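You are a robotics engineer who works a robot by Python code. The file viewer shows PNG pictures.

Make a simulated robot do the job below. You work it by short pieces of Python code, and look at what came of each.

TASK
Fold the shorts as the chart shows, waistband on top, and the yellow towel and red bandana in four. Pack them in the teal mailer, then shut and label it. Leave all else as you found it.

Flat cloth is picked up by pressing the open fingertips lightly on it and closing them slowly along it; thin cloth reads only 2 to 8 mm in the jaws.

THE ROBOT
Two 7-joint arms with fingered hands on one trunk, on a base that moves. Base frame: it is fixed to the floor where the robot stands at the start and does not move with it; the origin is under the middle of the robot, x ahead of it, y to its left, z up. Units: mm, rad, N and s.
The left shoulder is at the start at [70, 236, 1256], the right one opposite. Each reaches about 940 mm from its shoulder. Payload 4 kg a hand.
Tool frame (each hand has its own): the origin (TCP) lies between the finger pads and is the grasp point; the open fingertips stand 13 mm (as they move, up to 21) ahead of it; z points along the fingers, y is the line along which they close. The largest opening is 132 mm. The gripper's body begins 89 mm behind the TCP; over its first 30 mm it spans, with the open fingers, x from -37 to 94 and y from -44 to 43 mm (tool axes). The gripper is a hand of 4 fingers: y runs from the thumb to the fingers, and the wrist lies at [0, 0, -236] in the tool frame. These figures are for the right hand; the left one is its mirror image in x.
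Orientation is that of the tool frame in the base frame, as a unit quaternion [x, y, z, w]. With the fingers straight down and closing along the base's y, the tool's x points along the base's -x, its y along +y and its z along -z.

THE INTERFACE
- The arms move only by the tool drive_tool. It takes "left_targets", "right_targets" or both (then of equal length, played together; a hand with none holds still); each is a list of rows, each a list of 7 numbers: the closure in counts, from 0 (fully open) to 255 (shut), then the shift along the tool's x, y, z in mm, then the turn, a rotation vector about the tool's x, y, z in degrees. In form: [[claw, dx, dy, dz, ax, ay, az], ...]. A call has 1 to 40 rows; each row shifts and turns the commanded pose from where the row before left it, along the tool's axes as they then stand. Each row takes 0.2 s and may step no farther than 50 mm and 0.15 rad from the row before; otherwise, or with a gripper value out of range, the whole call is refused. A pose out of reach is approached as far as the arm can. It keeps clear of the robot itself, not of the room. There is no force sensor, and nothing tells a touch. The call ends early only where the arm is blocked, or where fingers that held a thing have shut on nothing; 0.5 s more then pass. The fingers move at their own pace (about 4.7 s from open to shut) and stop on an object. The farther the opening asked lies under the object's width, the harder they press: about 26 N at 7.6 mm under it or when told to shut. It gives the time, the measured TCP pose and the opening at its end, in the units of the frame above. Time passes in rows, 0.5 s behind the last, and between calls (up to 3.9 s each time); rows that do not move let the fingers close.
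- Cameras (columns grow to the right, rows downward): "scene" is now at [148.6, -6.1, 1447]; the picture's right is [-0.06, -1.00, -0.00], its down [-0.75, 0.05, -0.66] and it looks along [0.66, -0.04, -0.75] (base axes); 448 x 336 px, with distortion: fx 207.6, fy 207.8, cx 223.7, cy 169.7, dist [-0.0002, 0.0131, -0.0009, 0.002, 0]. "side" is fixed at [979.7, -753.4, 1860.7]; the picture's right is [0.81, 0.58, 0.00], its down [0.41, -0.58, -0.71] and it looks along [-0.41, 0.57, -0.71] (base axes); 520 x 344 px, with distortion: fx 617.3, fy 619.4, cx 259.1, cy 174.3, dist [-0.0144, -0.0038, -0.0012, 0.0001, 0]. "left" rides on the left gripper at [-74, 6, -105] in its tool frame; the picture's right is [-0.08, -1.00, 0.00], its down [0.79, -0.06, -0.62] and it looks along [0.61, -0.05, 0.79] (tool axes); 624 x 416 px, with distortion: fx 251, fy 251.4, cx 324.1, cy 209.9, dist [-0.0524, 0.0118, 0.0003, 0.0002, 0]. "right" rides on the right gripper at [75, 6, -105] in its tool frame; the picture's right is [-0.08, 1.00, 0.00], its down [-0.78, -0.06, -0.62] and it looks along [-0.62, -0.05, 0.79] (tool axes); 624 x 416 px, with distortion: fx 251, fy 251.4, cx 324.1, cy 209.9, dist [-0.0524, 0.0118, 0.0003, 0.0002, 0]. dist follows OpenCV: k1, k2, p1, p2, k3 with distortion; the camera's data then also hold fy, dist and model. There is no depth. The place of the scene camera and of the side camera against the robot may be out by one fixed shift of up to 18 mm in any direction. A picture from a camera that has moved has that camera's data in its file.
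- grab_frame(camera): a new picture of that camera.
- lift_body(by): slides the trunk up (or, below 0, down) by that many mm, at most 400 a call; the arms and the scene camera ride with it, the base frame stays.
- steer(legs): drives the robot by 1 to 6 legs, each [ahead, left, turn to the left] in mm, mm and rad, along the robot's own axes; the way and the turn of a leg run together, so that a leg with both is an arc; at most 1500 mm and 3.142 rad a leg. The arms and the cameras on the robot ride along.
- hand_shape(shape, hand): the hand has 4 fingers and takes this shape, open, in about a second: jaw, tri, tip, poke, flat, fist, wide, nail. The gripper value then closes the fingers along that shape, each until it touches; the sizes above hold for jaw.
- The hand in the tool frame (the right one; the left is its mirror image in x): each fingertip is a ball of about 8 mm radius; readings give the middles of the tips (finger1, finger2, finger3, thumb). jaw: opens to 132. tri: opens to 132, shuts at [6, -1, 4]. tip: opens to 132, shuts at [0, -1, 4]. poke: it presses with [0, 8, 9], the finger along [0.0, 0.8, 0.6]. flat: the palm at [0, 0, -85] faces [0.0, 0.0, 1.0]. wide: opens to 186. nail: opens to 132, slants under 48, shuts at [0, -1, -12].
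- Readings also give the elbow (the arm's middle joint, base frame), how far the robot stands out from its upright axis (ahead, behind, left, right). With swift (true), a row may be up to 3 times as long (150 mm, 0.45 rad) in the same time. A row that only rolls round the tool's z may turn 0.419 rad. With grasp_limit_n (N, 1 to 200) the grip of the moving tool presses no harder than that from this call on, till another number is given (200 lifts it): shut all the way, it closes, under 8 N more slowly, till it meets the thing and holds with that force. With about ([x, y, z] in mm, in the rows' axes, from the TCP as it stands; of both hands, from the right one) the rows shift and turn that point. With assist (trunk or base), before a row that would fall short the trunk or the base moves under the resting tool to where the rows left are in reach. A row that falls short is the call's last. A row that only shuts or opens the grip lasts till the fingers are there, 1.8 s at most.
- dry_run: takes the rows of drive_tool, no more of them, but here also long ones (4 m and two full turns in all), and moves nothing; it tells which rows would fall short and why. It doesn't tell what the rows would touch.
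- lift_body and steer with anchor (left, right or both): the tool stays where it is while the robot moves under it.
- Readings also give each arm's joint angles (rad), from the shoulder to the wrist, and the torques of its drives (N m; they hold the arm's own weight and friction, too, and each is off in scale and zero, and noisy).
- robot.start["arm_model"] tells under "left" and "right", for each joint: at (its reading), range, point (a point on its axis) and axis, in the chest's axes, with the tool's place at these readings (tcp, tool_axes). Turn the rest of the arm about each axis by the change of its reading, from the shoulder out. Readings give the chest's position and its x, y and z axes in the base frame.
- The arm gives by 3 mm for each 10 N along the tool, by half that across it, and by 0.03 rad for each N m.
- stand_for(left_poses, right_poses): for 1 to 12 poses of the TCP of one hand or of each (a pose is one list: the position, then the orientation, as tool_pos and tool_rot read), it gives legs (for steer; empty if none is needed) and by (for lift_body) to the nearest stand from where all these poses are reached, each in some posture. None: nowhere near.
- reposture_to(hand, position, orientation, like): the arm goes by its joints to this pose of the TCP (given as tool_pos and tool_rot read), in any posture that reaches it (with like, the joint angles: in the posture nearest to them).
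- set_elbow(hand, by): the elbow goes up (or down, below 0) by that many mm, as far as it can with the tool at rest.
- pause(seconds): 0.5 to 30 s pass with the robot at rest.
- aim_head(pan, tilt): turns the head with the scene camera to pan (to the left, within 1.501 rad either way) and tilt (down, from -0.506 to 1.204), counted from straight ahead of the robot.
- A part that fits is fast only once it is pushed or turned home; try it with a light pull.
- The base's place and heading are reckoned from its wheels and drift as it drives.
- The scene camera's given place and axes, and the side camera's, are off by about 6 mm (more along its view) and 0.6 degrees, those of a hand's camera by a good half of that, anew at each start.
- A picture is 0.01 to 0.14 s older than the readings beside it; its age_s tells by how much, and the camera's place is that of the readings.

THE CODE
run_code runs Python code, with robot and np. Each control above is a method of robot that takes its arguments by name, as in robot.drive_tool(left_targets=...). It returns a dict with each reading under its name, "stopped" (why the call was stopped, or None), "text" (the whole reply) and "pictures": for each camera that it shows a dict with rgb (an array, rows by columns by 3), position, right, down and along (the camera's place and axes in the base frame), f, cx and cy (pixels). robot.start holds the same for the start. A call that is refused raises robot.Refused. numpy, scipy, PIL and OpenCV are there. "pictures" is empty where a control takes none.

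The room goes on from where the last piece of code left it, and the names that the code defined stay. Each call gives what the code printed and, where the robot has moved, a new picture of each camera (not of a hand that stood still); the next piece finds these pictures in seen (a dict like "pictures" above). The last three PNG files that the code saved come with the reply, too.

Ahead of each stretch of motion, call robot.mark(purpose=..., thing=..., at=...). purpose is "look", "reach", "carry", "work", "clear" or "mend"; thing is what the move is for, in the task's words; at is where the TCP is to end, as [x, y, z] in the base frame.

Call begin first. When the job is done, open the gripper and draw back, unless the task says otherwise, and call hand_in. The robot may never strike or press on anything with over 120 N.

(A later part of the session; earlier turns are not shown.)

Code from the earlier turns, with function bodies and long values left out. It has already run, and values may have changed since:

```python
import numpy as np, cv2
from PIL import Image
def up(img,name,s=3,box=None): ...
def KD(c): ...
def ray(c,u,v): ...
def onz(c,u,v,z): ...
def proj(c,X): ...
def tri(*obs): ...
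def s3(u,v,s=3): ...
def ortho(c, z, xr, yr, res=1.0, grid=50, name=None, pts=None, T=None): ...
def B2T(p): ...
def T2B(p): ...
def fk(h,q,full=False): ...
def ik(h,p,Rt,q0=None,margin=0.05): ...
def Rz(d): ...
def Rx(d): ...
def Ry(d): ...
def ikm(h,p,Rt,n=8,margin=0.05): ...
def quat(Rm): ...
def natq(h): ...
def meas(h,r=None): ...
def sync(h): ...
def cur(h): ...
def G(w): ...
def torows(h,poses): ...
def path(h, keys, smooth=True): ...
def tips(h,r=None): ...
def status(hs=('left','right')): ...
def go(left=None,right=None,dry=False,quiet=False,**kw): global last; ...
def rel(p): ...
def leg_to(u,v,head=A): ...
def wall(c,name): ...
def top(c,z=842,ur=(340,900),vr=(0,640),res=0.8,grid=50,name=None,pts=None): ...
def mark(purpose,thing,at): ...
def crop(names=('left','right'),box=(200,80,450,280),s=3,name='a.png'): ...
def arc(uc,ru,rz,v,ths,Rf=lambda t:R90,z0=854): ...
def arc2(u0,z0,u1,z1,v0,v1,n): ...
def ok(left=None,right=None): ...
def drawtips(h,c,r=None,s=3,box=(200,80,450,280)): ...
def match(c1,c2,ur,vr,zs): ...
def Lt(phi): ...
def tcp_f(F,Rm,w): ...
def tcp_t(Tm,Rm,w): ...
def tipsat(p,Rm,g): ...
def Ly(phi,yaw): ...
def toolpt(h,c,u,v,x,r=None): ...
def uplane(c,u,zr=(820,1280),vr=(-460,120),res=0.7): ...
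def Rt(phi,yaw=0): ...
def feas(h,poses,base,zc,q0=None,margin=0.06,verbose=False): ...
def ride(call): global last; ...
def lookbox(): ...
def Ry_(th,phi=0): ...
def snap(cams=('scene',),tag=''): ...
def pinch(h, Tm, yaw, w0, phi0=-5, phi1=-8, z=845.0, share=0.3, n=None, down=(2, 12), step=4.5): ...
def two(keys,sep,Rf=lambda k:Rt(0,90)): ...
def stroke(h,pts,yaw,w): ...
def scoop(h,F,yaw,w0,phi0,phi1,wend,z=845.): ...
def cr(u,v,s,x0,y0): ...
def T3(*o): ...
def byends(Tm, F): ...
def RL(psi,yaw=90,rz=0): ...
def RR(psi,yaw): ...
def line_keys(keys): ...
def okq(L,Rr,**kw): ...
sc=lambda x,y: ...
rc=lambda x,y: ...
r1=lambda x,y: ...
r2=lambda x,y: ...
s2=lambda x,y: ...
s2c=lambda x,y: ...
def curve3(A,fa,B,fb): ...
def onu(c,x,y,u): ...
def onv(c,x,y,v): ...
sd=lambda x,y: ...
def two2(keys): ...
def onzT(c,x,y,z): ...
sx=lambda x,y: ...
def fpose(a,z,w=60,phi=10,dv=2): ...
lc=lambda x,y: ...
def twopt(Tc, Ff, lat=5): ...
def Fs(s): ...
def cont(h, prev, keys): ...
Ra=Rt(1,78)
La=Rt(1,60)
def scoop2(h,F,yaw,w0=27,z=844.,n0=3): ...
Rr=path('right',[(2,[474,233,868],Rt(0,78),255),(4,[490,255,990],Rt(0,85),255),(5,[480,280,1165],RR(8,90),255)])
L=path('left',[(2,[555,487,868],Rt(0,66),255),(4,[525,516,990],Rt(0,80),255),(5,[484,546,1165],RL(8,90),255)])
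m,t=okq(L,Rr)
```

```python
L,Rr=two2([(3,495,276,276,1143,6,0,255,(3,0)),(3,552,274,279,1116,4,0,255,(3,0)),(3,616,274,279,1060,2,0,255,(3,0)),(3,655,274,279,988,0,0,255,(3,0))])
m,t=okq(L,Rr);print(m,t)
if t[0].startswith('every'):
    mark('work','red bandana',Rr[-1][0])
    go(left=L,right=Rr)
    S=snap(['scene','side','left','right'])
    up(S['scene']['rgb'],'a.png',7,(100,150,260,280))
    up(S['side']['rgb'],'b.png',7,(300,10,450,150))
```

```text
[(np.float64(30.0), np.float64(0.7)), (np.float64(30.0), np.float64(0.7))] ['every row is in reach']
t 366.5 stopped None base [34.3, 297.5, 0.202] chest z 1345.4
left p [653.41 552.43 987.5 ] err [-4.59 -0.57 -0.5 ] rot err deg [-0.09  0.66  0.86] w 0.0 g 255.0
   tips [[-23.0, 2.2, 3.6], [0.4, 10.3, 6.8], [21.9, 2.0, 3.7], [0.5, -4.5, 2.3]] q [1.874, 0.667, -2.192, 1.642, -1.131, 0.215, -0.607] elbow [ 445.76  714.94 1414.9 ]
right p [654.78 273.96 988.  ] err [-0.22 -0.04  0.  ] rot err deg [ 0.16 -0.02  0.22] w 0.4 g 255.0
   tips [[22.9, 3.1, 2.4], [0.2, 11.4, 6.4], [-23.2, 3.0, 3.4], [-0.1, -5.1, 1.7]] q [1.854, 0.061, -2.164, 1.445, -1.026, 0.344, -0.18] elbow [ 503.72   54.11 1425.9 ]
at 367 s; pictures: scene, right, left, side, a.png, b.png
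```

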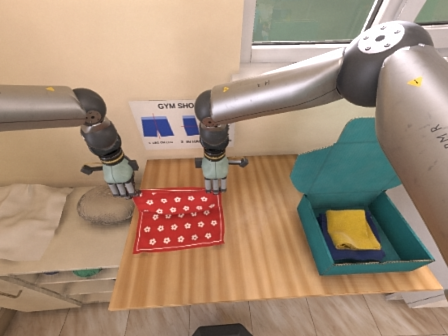

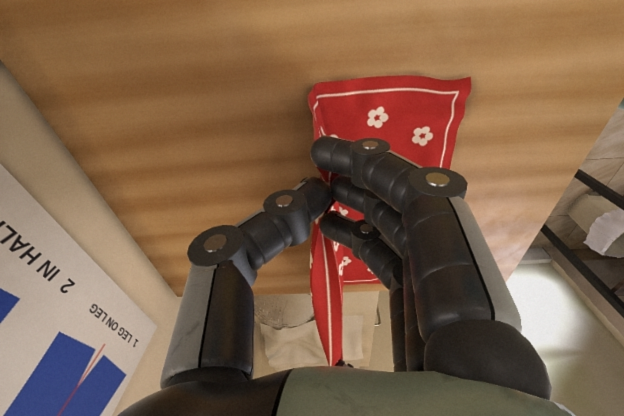

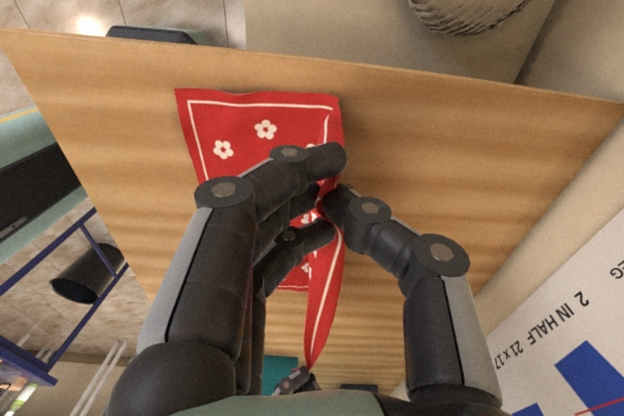

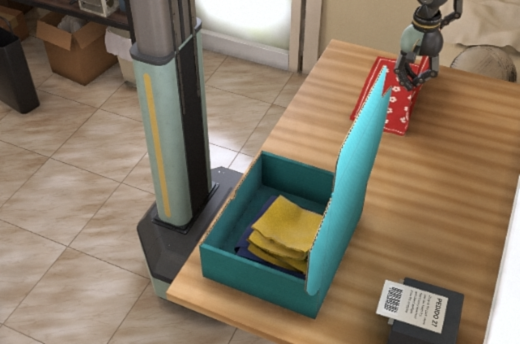

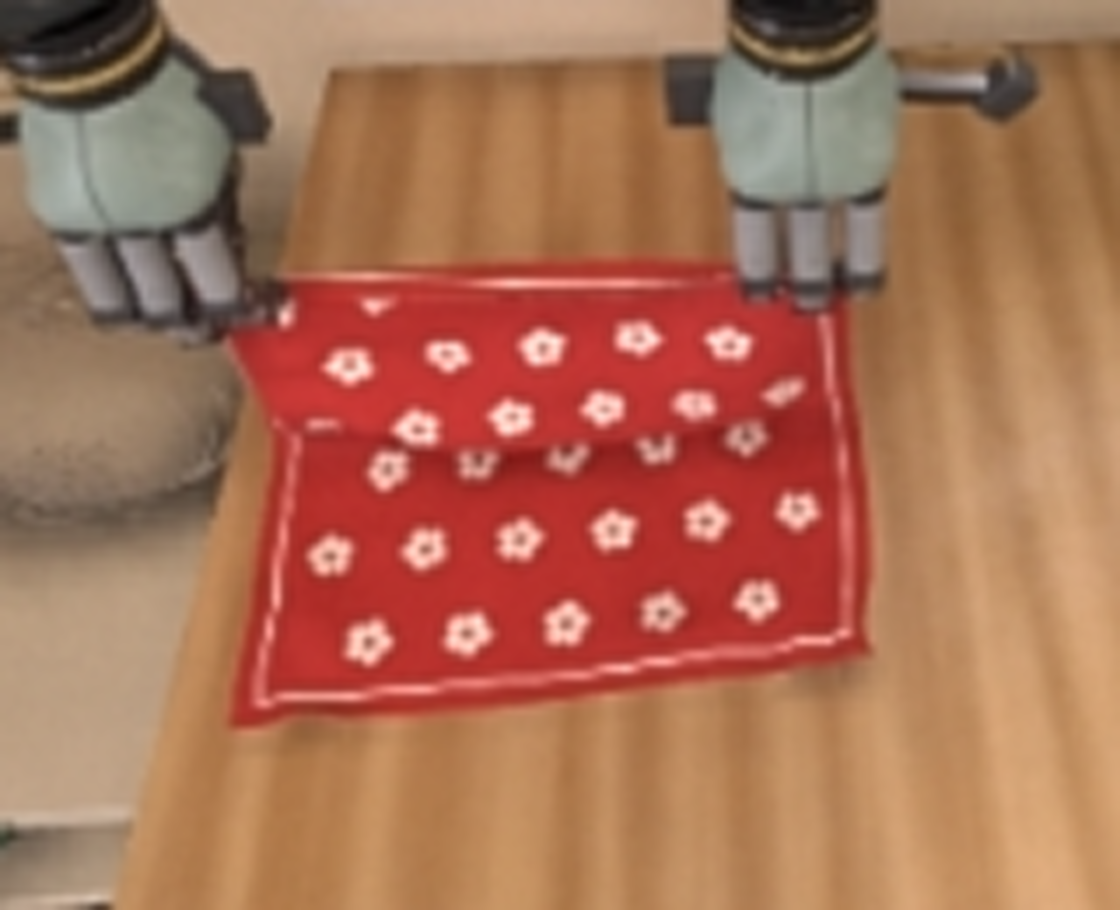

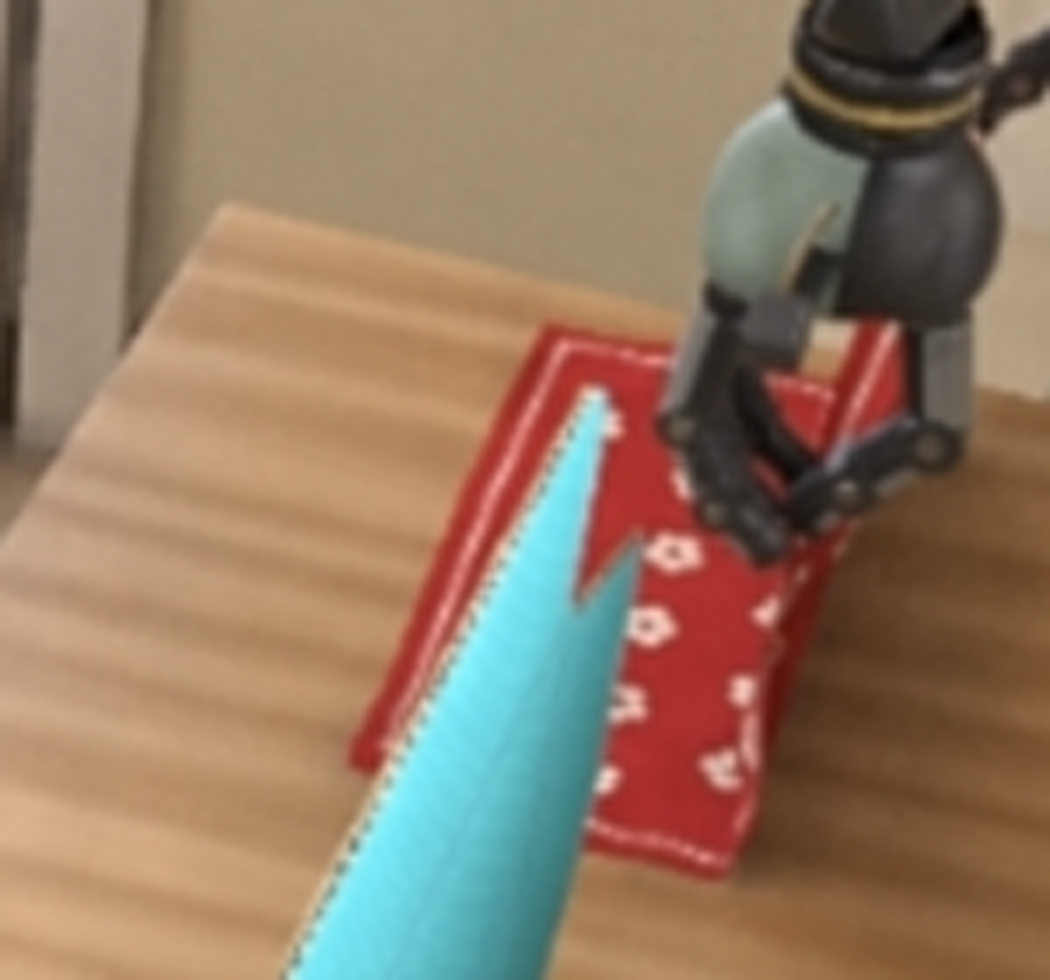

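```python
print('R near',onzT(S['right'],470.5,77,843),'R edge',onzT(S['right'],400,75,841),onzT(S['right'],330,80,841),onzT(S['right'],452,160,841))
print('L near',onzT(S['left'],175,89,841),'L edge',onzT(S['left'],260,93,841),onzT(S['left'],330,94,841),onzT(S['left'],192,170,841))
print('table left edge',[onzT(S['left'],*p,839) for p in [(2,28),(245,50),(400,68),(620,104)]])
print('scene',onzT(S['scene'],100+228/7-.5,150+730/7-.5,841),onzT(S['scene'],100+873/7-.5,150+655/7-.5,841))
a=cv2.resize(S['left']['rgb'][120:390,250:400],None,fx=4,fy=4,interpolation=cv2.INTER_CUBIC);b=cv2.resize(S['right']['rgb'][120:390,250:400],None,fx=4,fy=4,interpolation=cv2.INTER_CUBIC)
Image.fromarray(np.hstack([a,b])).save('c.png')
```

```text
R near [518.3 251.8 843. ] R edge [582.8 246.9 841. ] [646.6 246.9 841. ] [515.2 337.2 841. ]
L near [504. 562. 841.] L edge [585.3 564.7 841. ] [651.4 569.7 841. ] [500.1 473.8 841. ]
table left edge [array([364.7, 599.4, 839. ]), array([573.9, 599.1, 839. ]), array([712. , 597.8, 839. ]), array([938.3, 592.4, 839. ])]
scene [508.1 566.5 841. ] [525.4 261.  841. ]
at 367 s; pictures: c.png
```

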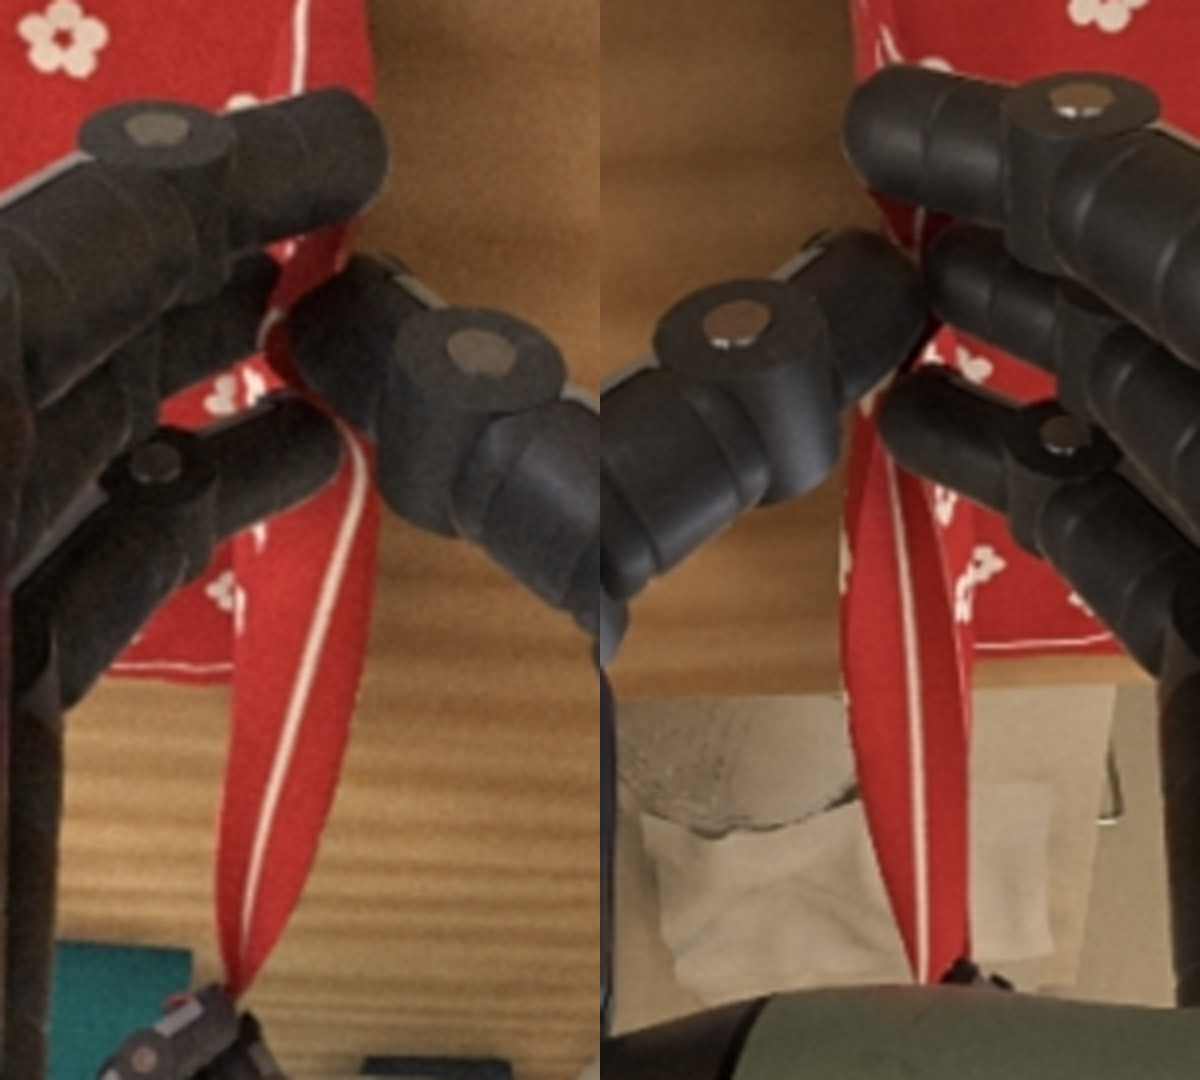

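```python
L,Rr=two2([(1,650,273,279,976,0,0,255,(-1,0)),(2,606,272,278,955,0,5,255,(-6,0)),(2,561,271,278,908,0,10,255,(-9,0)),(3,535,270,278,860,0,12,255,(-10,0))])
m,t=okq(L,Rr);print(m,t)
if t[0].startswith('every'):
    mark('work','red bandana',Rr[-1][0])
    go(left=L,right=Rr)
    S=snap(['scene','side','left','right'])
    up(S['scene']['rgb'],'a.png',7,(100,160,260,290))
    a=cv2.resize(S['left']['rgb'][100:400,230:450],None,fx=3,fy=3,interpolation=cv2.INTER_CUBIC);b=cv2.resize(S['right']['rgb'][100:400,200:420],None,fx=3,fy=3,interpolation=cv2.INTER_CUBIC)
    Image.fromarray(np.hstack([a,b])).save('c.png')
```

```text
[(np.float64(34.8), np.float64(2.5)), (np.float64(33.4), np.float64(2.5))] ['every row is in reach']
t 369.1 stopped None base [34.3, 297.5, 0.202] chest z 1344.6
left p [519.11 545.76 860.9 ] err [-5.89 -2.24  0.9 ] rot err deg [-0.26  0.51  1.23] w 0.0 g 255.0
   tips [[-23.0, 2.2, 3.6], [0.2, 12.1, 5.3], [21.9, 2.0, 3.7], [0.5, -4.5, 2.3]] q [1.525, 0.93, -2.168, 2.105, -0.913, -0.51, -0.504] elbow [ 391.44  783.5  1317.  ]
right p [534.5  269.37 860.3 ] err [-0.5  -0.63  0.3 ] rot err deg [ 0.07 -0.08 -0.12] w 0.4 g 255.0
   tips [[22.9, 3.1, 2.4], [0.2, 11.4, 6.4], [-23.2, 3.0, 3.4], [-0.1, -5.1, 1.7]] q [1.628, 0.066, -2.243, 1.852, -0.941, -0.33, 0.162] elbow [ 512.3    51.19 1344.9 ]
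at 369 s; pictures: scene, right, left, side, a.png, c.png
```

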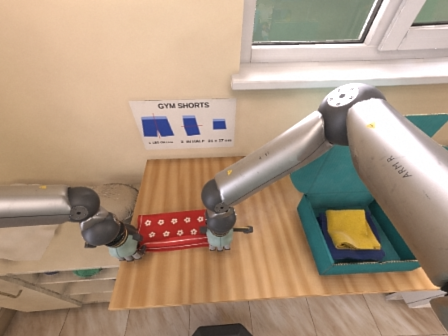

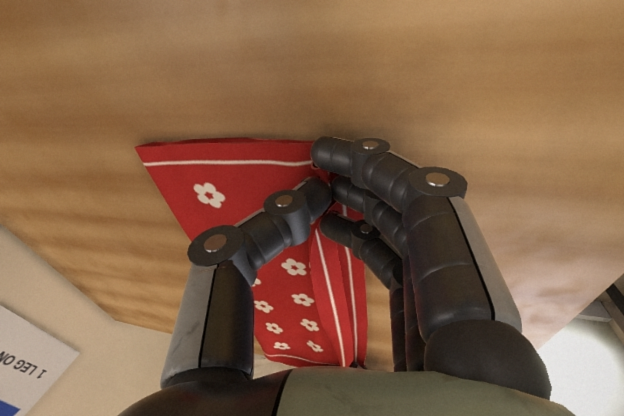

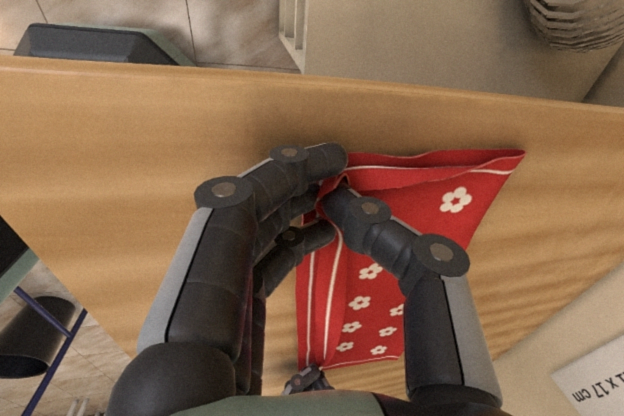

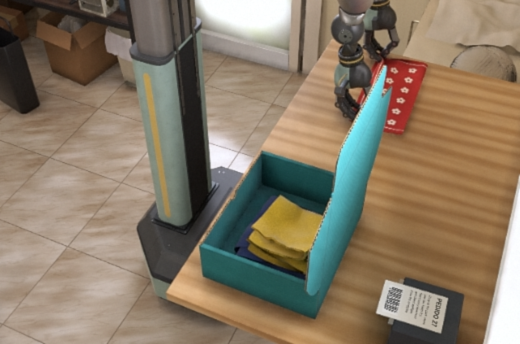

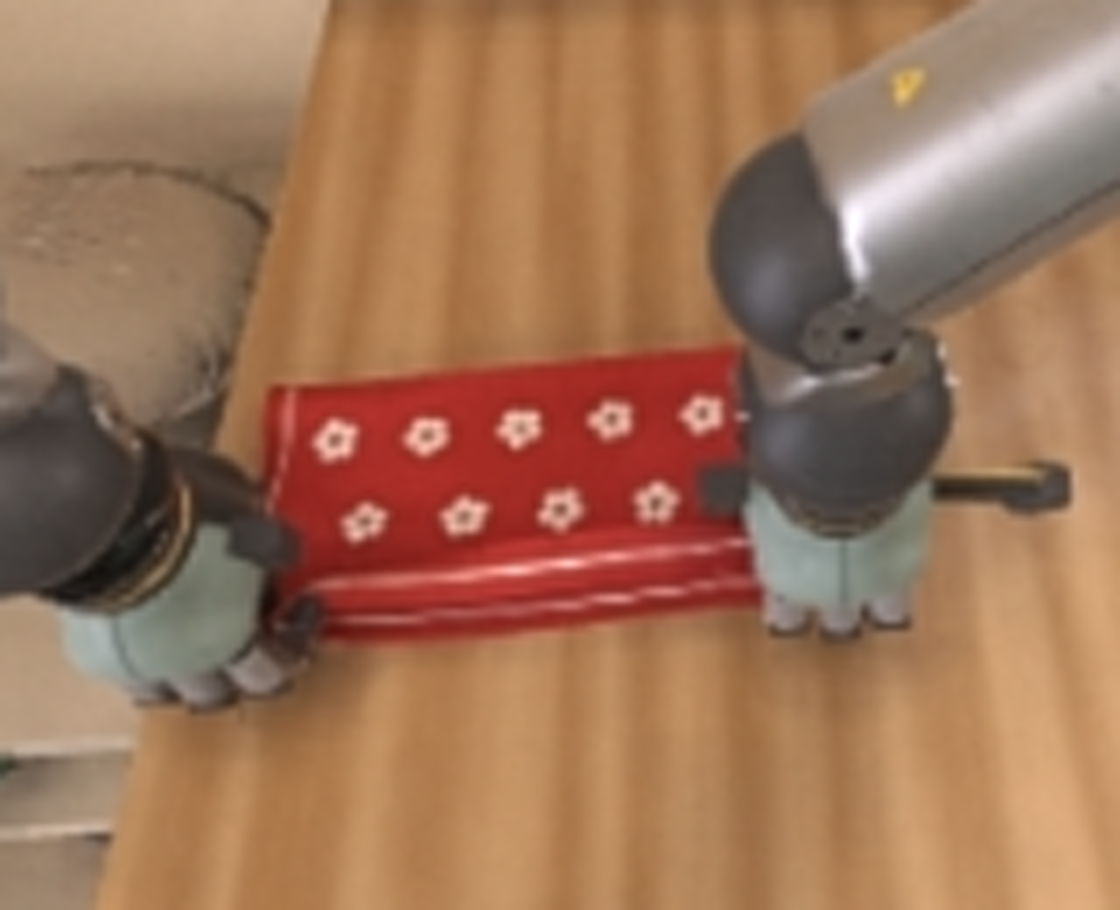

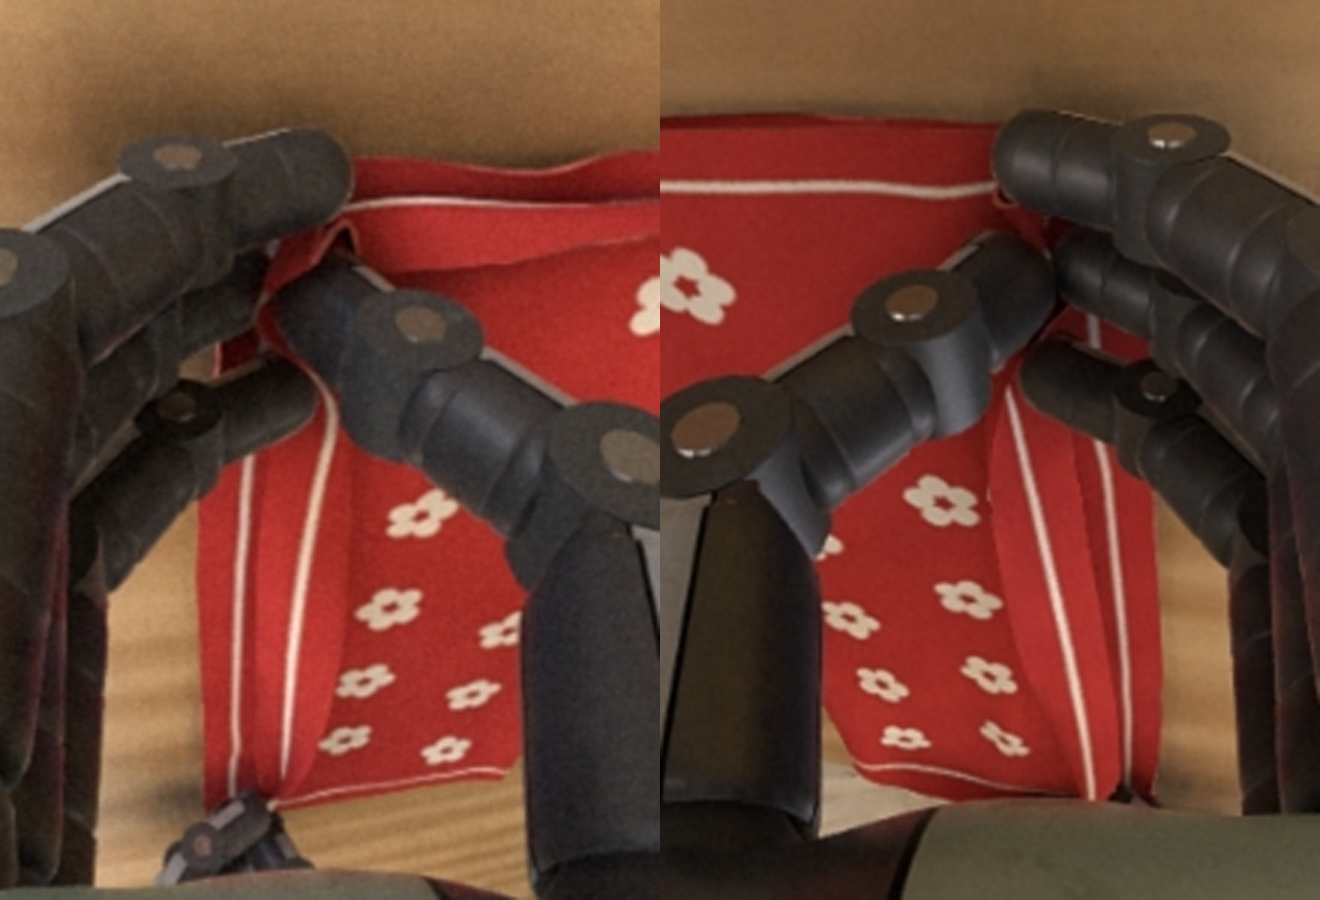

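```python
L,Rr=two2([(2,531,270,278,860,0,12,G(7),(-10,0)),(3,522,270,278,862,0,11,G(22),(-10,0)),(2,520,262,288,895,0,6,G(28),(-8,0)),(2,530,235,315,950,0,0,G(32),(5,0))])
m,t=okq(L,Rr);print(m,t)
if t[0].startswith('every'):
    mark('clear','red bandana',Rr[-1][0])
    go(left=L,right=Rr)
    S=snap(['scene','side','left','right'])
    a=top(S['left'],842,(480,700),(220,620),0.45,20);b=top(S['right'],842,(480,700),(220,620),0.45,20)
    Image.fromarray(np.vstack([a,b])).save('b.png')
    up(S['scene']['rgb'],'a.png',7,(100,160,260,290))
```

```text
[(np.float64(34.4), np.float64(3.0)), (np.float64(35.5), np.float64(3.0))] ['every row is in reach']
t 371.6 stopped None base [34.3, 297.5, 0.202] chest z 1348.2
left p [530.05 547.76 951.  ] err [-4.95 -2.24  1.  ] rot err deg [0.12 0.39 1.27] w 31.7 g 193.0
   tips [[-23.4, 23.7, 5.3], [0.2, 23.7, 4.8], [22.9, 23.8, 4.8], [0.2, -25.0, 3.9]] q [1.733, 0.897, -2.068, 2.068, -1.201, -0.08, -0.419] elbow [ 402.15  775.13 1372.1 ]
right p [529.09 235.15 950.3 ] err [-0.91  0.15  0.3 ] rot err deg [-0.18 -0.14 -0.11] w 30.4 g 193.0
   tips [[23.0, 25.1, 5.7], [0.1, 24.0, 5.3], [-22.6, 23.7, 4.6], [0.3, -25.8, 3.8]] q [1.799, 0.241, -2.128, 1.939, -1.031, 0.033, 0.075] elbow [ 502.01   -7.85 1410.  ]
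at 372 s; pictures: scene, right, left, side, b.png, a.png
```

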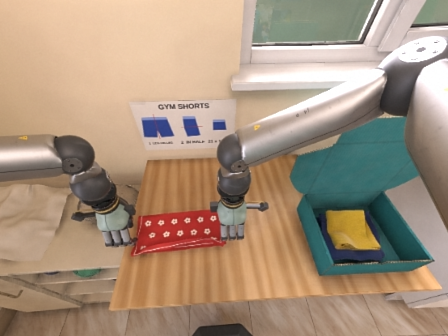

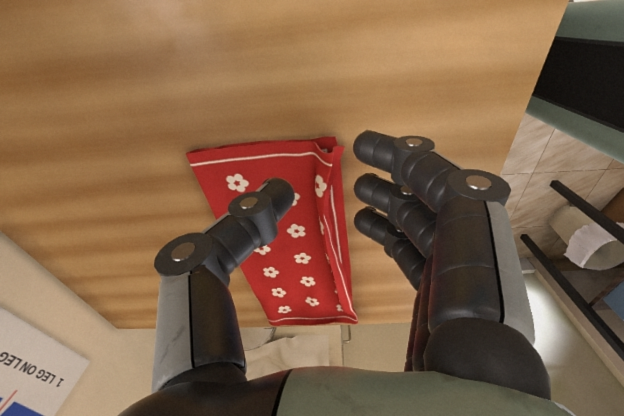

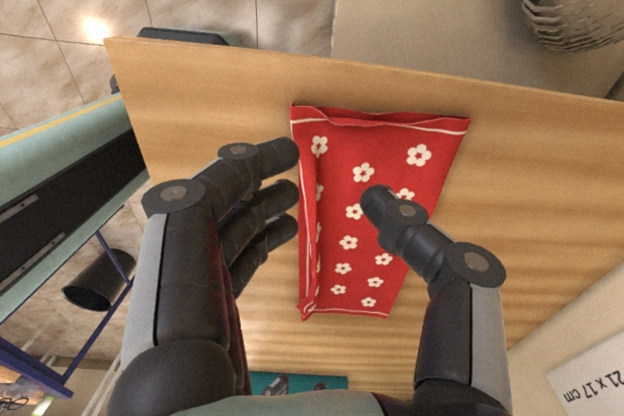

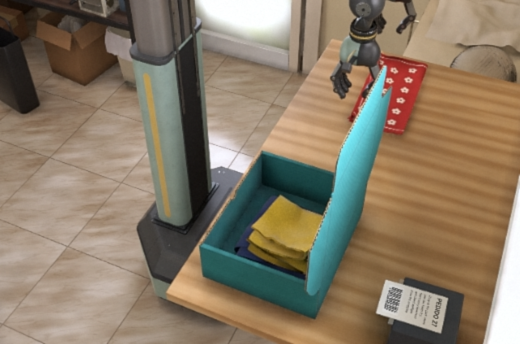

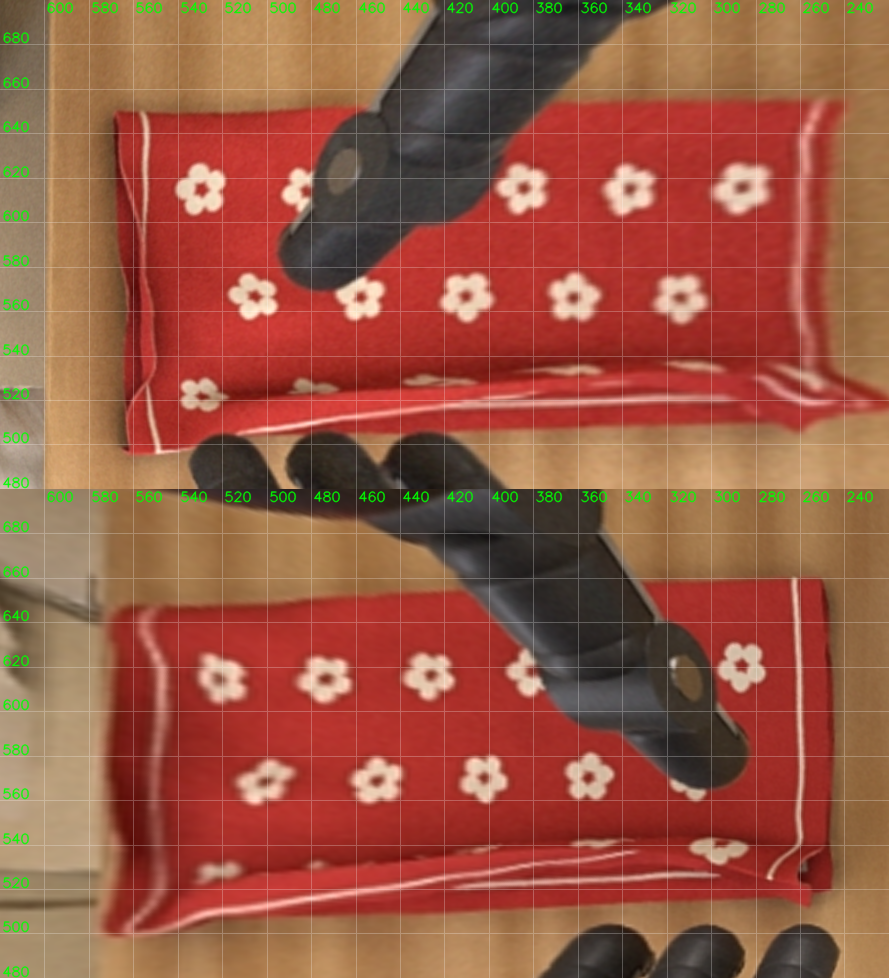

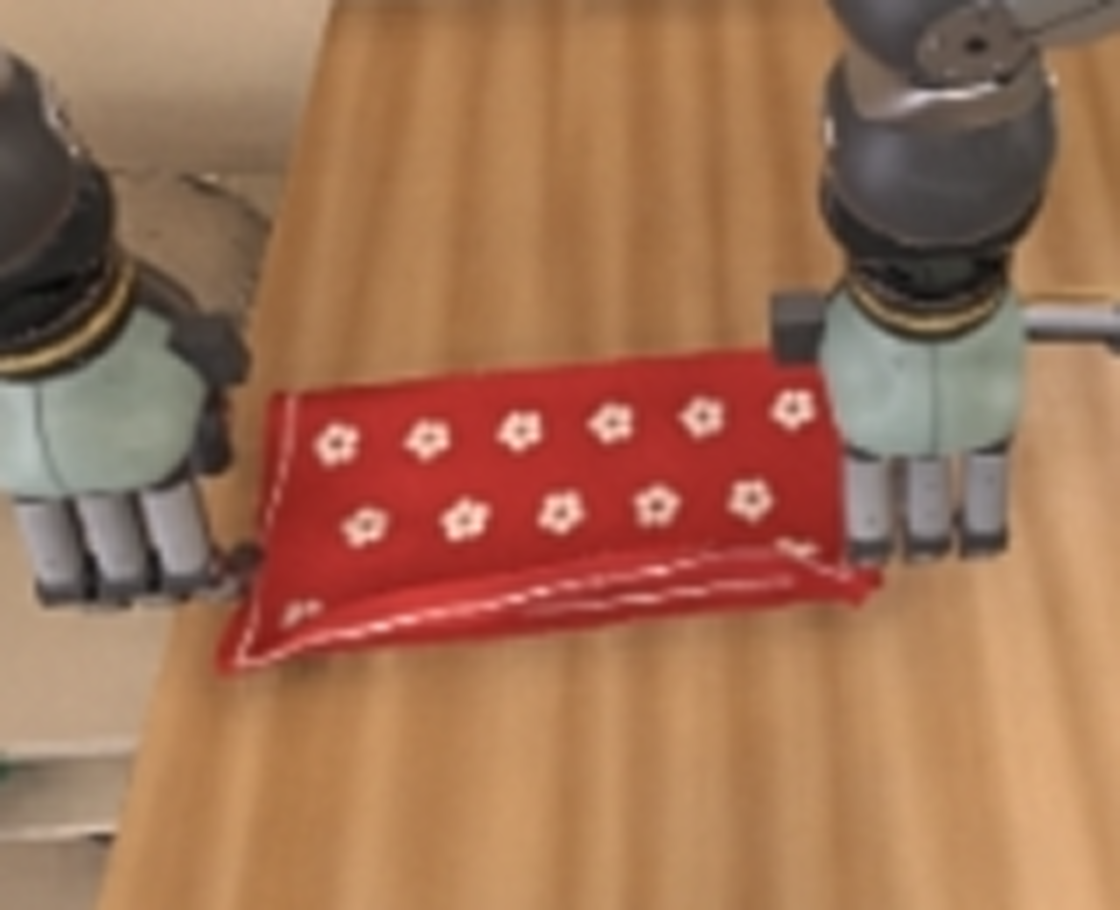

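```python
def fs(pts,yaw,w=32,phi=7,off=(0,0,0)): return [(n,tcp_f(np.array(p,float)+off,Rt(phi,yaw),w),Rt(phi,yaw),G(w)) for n,p in pts]
Rr=path('right',fs([(3,(540,335,885)),(1,(537,340,868)),(1,(531,340,857)),(1,(526,340,851)),(2,(524,305,851)),(2,(522,272,851)),(1,(520,270,858)),(2,(520,262,900))],92.7,off=(0.7,0.3,0)))
L=path('left',fs([(3,(523,497,885)),(1,(520,492,868)),(1,(514,492,857)),(1,(510,492,851)),(2,(505,518,851)),(2,(501,544,851)),(1,(500,545,858)),(2,(505,545,900))],95,off=(5,2,0)))
m,t=okq(L,Rr);print(m,t)
if t[0].startswith('every'):
    mark('work','red bandana',Rr[-4][0])
    go(left=L,right=Rr)
    S=snap(['scene','side','left','right'])
    a=top(S['left'],842,(460,700),(220,620),0.45,20);b=top(S['right'],842,(460,700),(220,620),0.45,20)
    Image.fromarray(np.vstack([a,b])).save('b.png')
    up(S['scene']['rgb'],'a.png',7,(100,160,260,290))
```

```text
[(np.float64(31.3), np.float64(2.9)), (np.float64(56.3), np.float64(2.5))] ['every row is in reach']
Traceback (most recent call last):
  File "code149", line 7, in <module>
    go(left=L,right=Rr)
    ~~^^^^^^^^^^^^^^^^^
  File "code9", line 51, in go
    last=robot.drive_tool(**args,**kw)
Refused: row 1 steps farther than a row can; nothing moved
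at 372 s; pictures: scene, side
```

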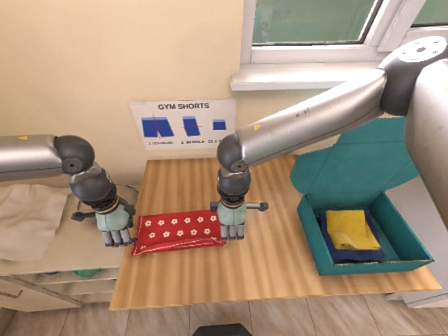

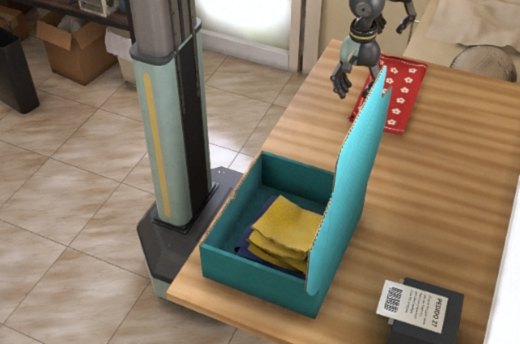

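```python
Rr=path('right',fs([(4,(540,335,885)),(1,(537,340,868)),(1,(531,340,857)),(1,(526,340,851)),(2,(524,305,851)),(2,(522,272,851)),(1,(520,270,858)),(2,(520,262,900))],92.7,off=(0.7,0.3,0)))
L=path('left',fs([(4,(523,497,885)),(1,(520,492,868)),(1,(514,492,857)),(1,(510,492,851)),(2,(505,518,851)),(2,(501,544,851)),(1,(500,545,858)),(2,(505,545,900))],95,off=(5,2,0)))
def good(L,Rr,**kw):
    m,t=okq(L,Rr,**kw);f=3 if kw.get('swift') else 1
    g=t[0].startswith('every') and max(x[0] for x in m)<49.9*f and max(x[1] for x in m)<8.55*f
    print([(float(a),float(b)) for a,b in m],t,g);return g
if good(L,Rr):
    go(left=L,right=Rr)
    S=snap(['scene','side','left','right'])
    a=top(S['left'],842,(460,700),(220,620),0.45,20);b=top(S['right'],842,(460,700),(220,620),0.45,20)
    Image.fromarray(np.vstack([a,b])).save('b.png')
    up(S['scene']['rgb'],'a.png',7,(100,160,260,290))
```

```text
[(26.4, 2.2), (42.8, 1.9)] ['every row is in reach'] True
t 374.9 stopped None base [34.3, 297.5, 0.202] chest z 1346.0
left p [527.72 546.41 908.8 ] err [-5.89 -2.66  0.85] rot err deg [-0.23  0.61  0.87] w 31.9 g 193.0
   tips [[-23.4, 23.7, 5.3], [0.2, 23.7, 4.8], [22.9, 23.8, 4.8], [0.2, -25.0, 3.9]] q [1.649, 0.913, -2.122, 2.108, -1.079, -0.307, -0.342] elbow [ 398.83  778.79 1347.9 ]
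right p [543.54 262.27 908.7 ] err [-0.84 -1.15  0.75] rot err deg [ 0.04  0.21 -0.26] w 31.0 g 193.0
   tips [[23.0, 25.1, 5.7], [0.1, 24.0, 5.3], [-22.6, 23.7, 4.6], [0.3, -25.8, 3.8]] q [1.691, 0.161, -2.133, 1.868, -1.021, -0.157, 0.047] elbow [ 510.76   19.85 1371.  ]
at 375 s; pictures: scene, right, left, side, b.png, a.png
```

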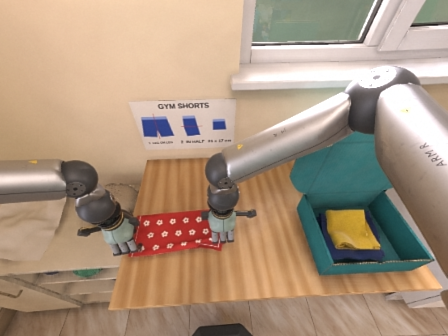

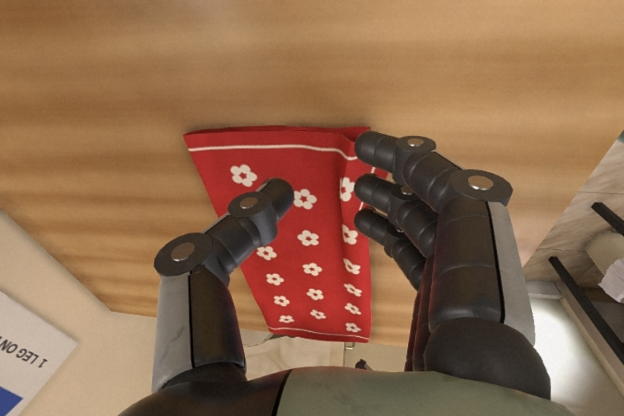

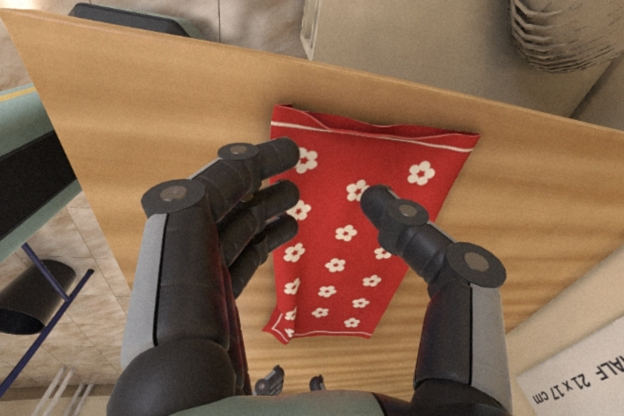

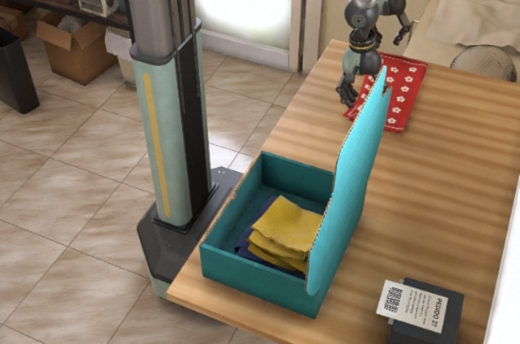

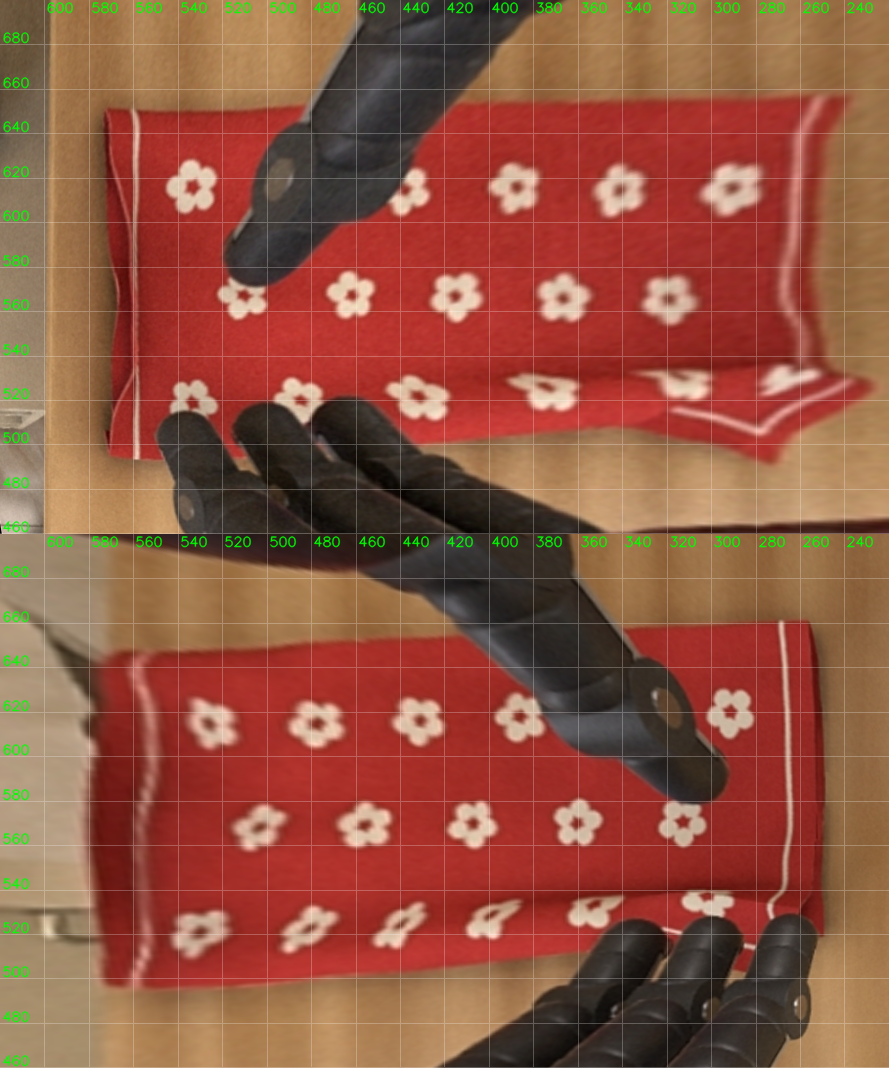

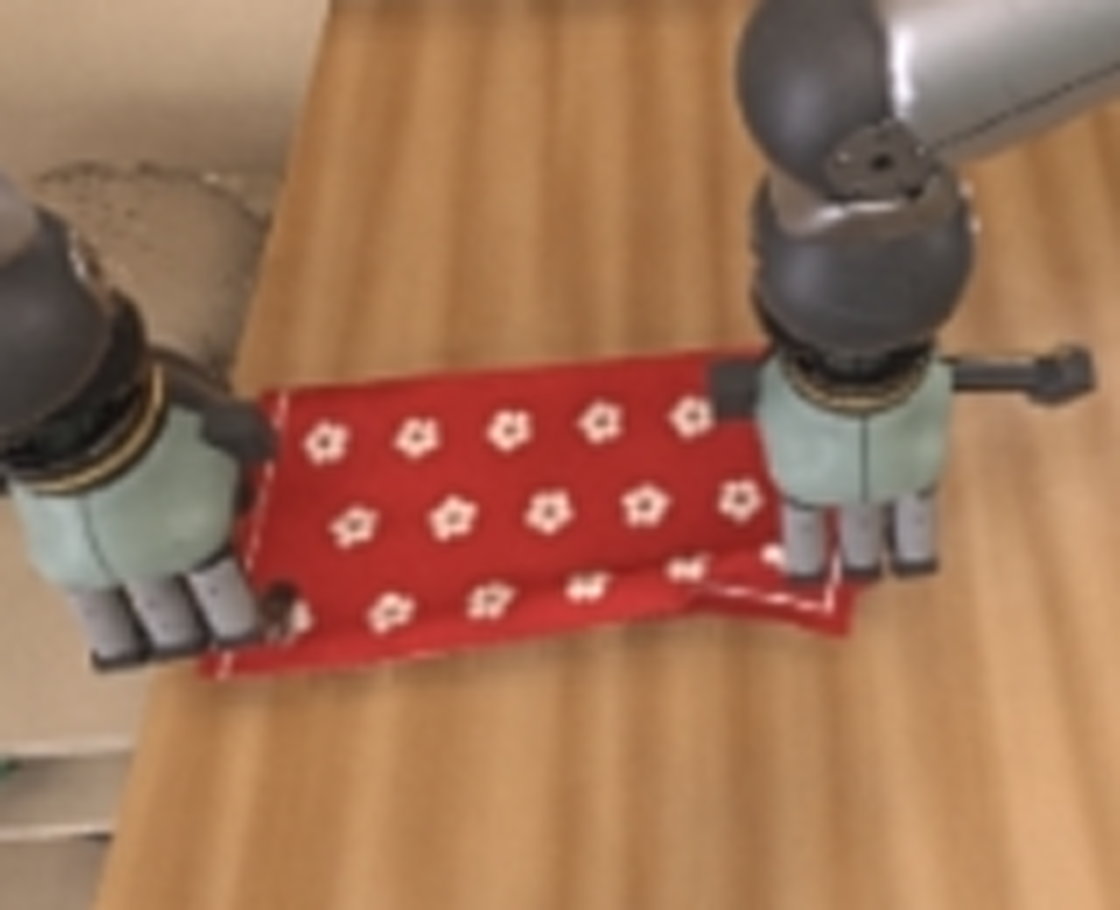

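```python
Y0=182.0;offL=np.array([4.0,2.0,0])
def fp(v,z,phi,w,u=574,g=None):
    Rm=Rt(phi,Y0);return (tcp_f(np.array([u,v,z])+offL,Rm,w),Rm,G(w) if g is None else g)
a=fp(537,880,4,38)
L=path('left',[(3,[555,552,915],Rt(5,140),G(36)),(3,a[0],a[1],a[2])])+[fp(537,860,4,38),fp(537,847.5,4,38)]
Rr=path('right',[(3,[520,170,1000],Rt(0,80),G(32)),(4,[460,-20,1075],Rt(0,60),G(32))])
if good(L,Rr,swift=True):
    mark('reach','red bandana',L[-1][0])
    go(left=L,right=Rr,swift=True,quiet=True)
    S=snap(['left']);Image.fromarray(top(S['left'],842,(480,680),(480,660),0.25,10)).save('a.png')
    L=[fp(v,847.5,4,38) for v in (541,549,560,571,580,585.5)]
    mark('work','red bandana',L[-1][0])
    go(left=L);print(tips('left'))
    S=snap(['scene','left']);Image.fromarray(top(S['left'],842,(480,680),(480,660),0.25,10)).save('b.png')
```

```text
[(20.0, 15.0), (59.3, 5.0)] ['every row is in reach'] True
t 379.4 stopped None base [34.3, 297.6, 0.202] chest z 1346.7
left p [570.48 610.72 856.6 ] err [-6.57 -3.85  2.19] rot err deg [-0.37  0.55  1.05] w 36.5 g 182.0
   tips [[-23.6, 27.2, 5.0], [0.0, 28.1, 5.6], [23.0, 26.3, 4.7], [-0.5, -27.8, 4.0]] q [1.487, 0.878, -2.033, 1.724, -1.11, -0.164, 0.887] elbow [ 406.23  770.19 1312.  ]
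[[548.28 582.68 850.11]
 [571.88 583.07 849.22]
 [594.77 586.03 850.01]
 [568.47 638.65 854.39]]
at 379 s; pictures: scene, right, left, side, a.png, b.png
```

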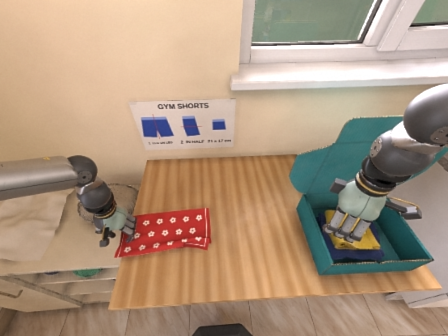

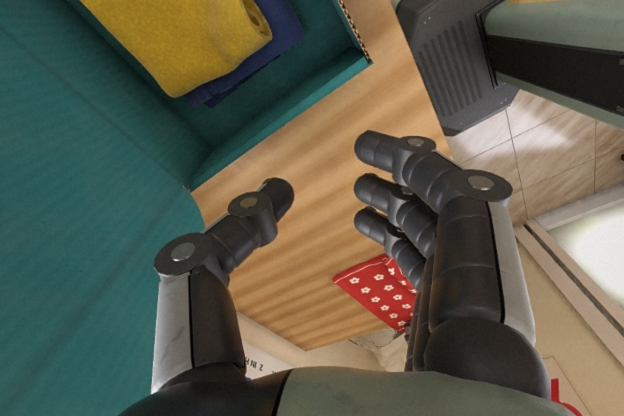

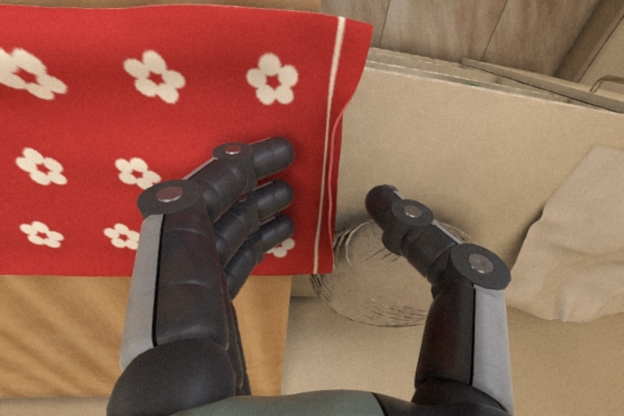

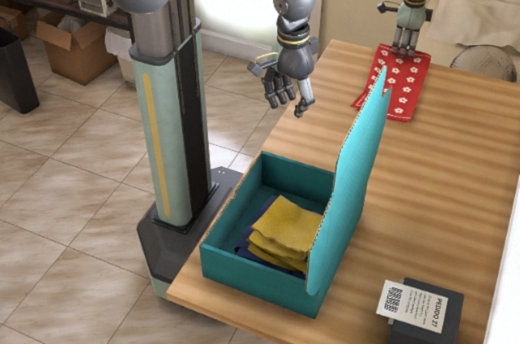

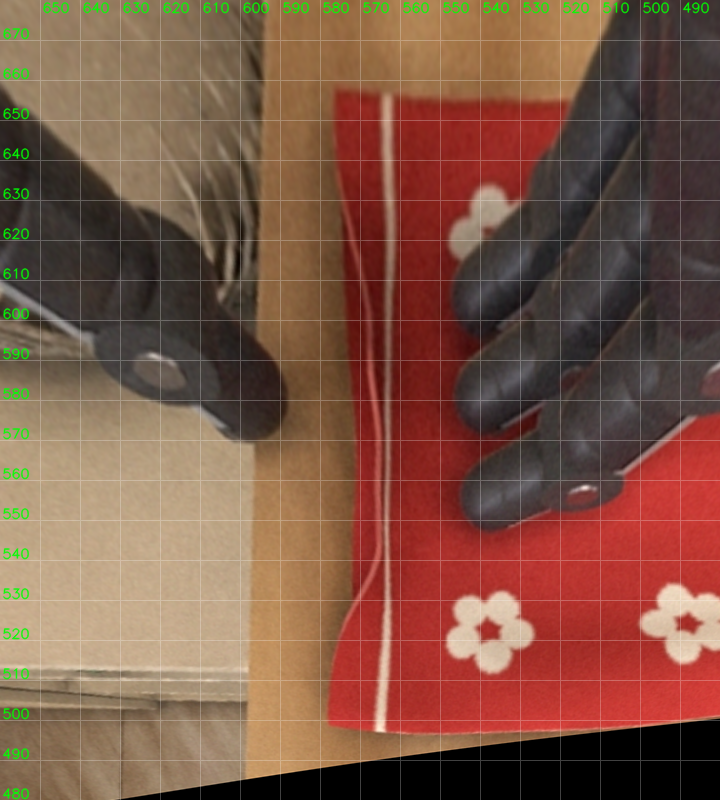

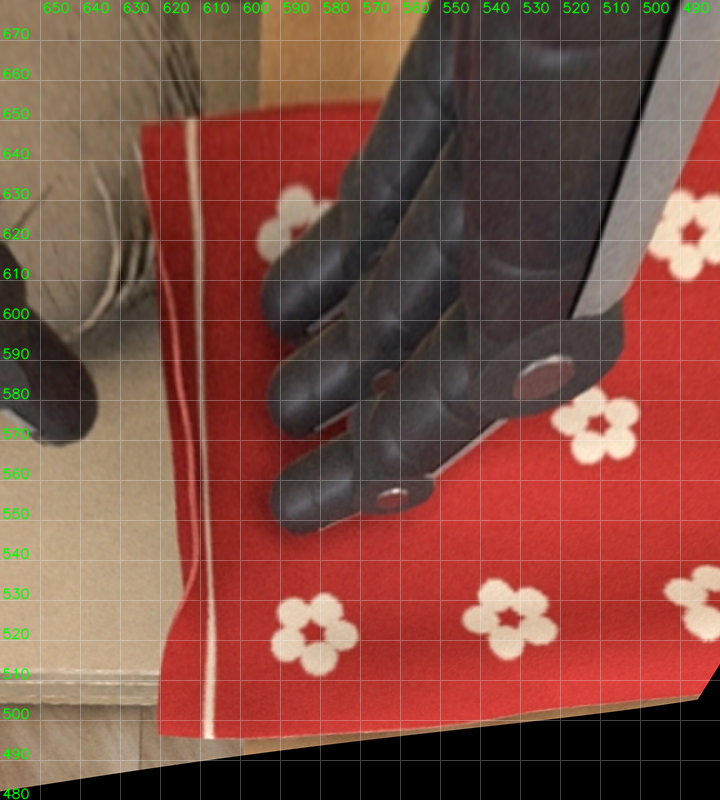

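```python
seq=[(-3,38),(-10,39),(-17,39),(-24,38),(-27,33),(-27,27.5),(-26,22),(-23,17),(-17,12),(-11,8),(-6,4.5),(-3,2),(-3,2),(-3,2)]
L=[fp(585.5,848.5 if i<8 else 849.5,phi,max(w,3),g=(G(w) if w>2 else 252)) for i,(phi,w) in enumerate(seq)]
if good(L,None):
    mark('reach','red bandana',L[-1][0])
    go(left=L,grasp_limit_n=8);print(tips('left'))
    S=snap(['scene','left']);up(S['left']['rgb'],'a.png',4,(220,30,460,310))
```

```text
[(4.2, 7.0)] ['every row is in reach'] True
t 382.7 stopped None base [34.3, 297.6, 0.202] chest z 1345.2
left p [570.9  595.11 856.4 ] err [-6.74 -2.63  2.43] rot err deg [0.05 0.61 1.01] w 0.0 g 252.0
   tips [[-23.1, 0.3, 5.1], [0.1, 10.7, 6.9], [23.4, 1.8, 4.5], [-0.4, -9.0, 4.5]] q [1.473, 0.929, -2.009, 1.733, -1.035, -0.098, 0.833] elbow [ 393.27  781.99 1310.  ]
[[547.81 593.33 851.57]
 [571.51 584.09 850.05]
 [594.32 594.31 851.75]
 [569.98 603.83 851.45]]
at 383 s; pictures: scene, left, side, a.png
```

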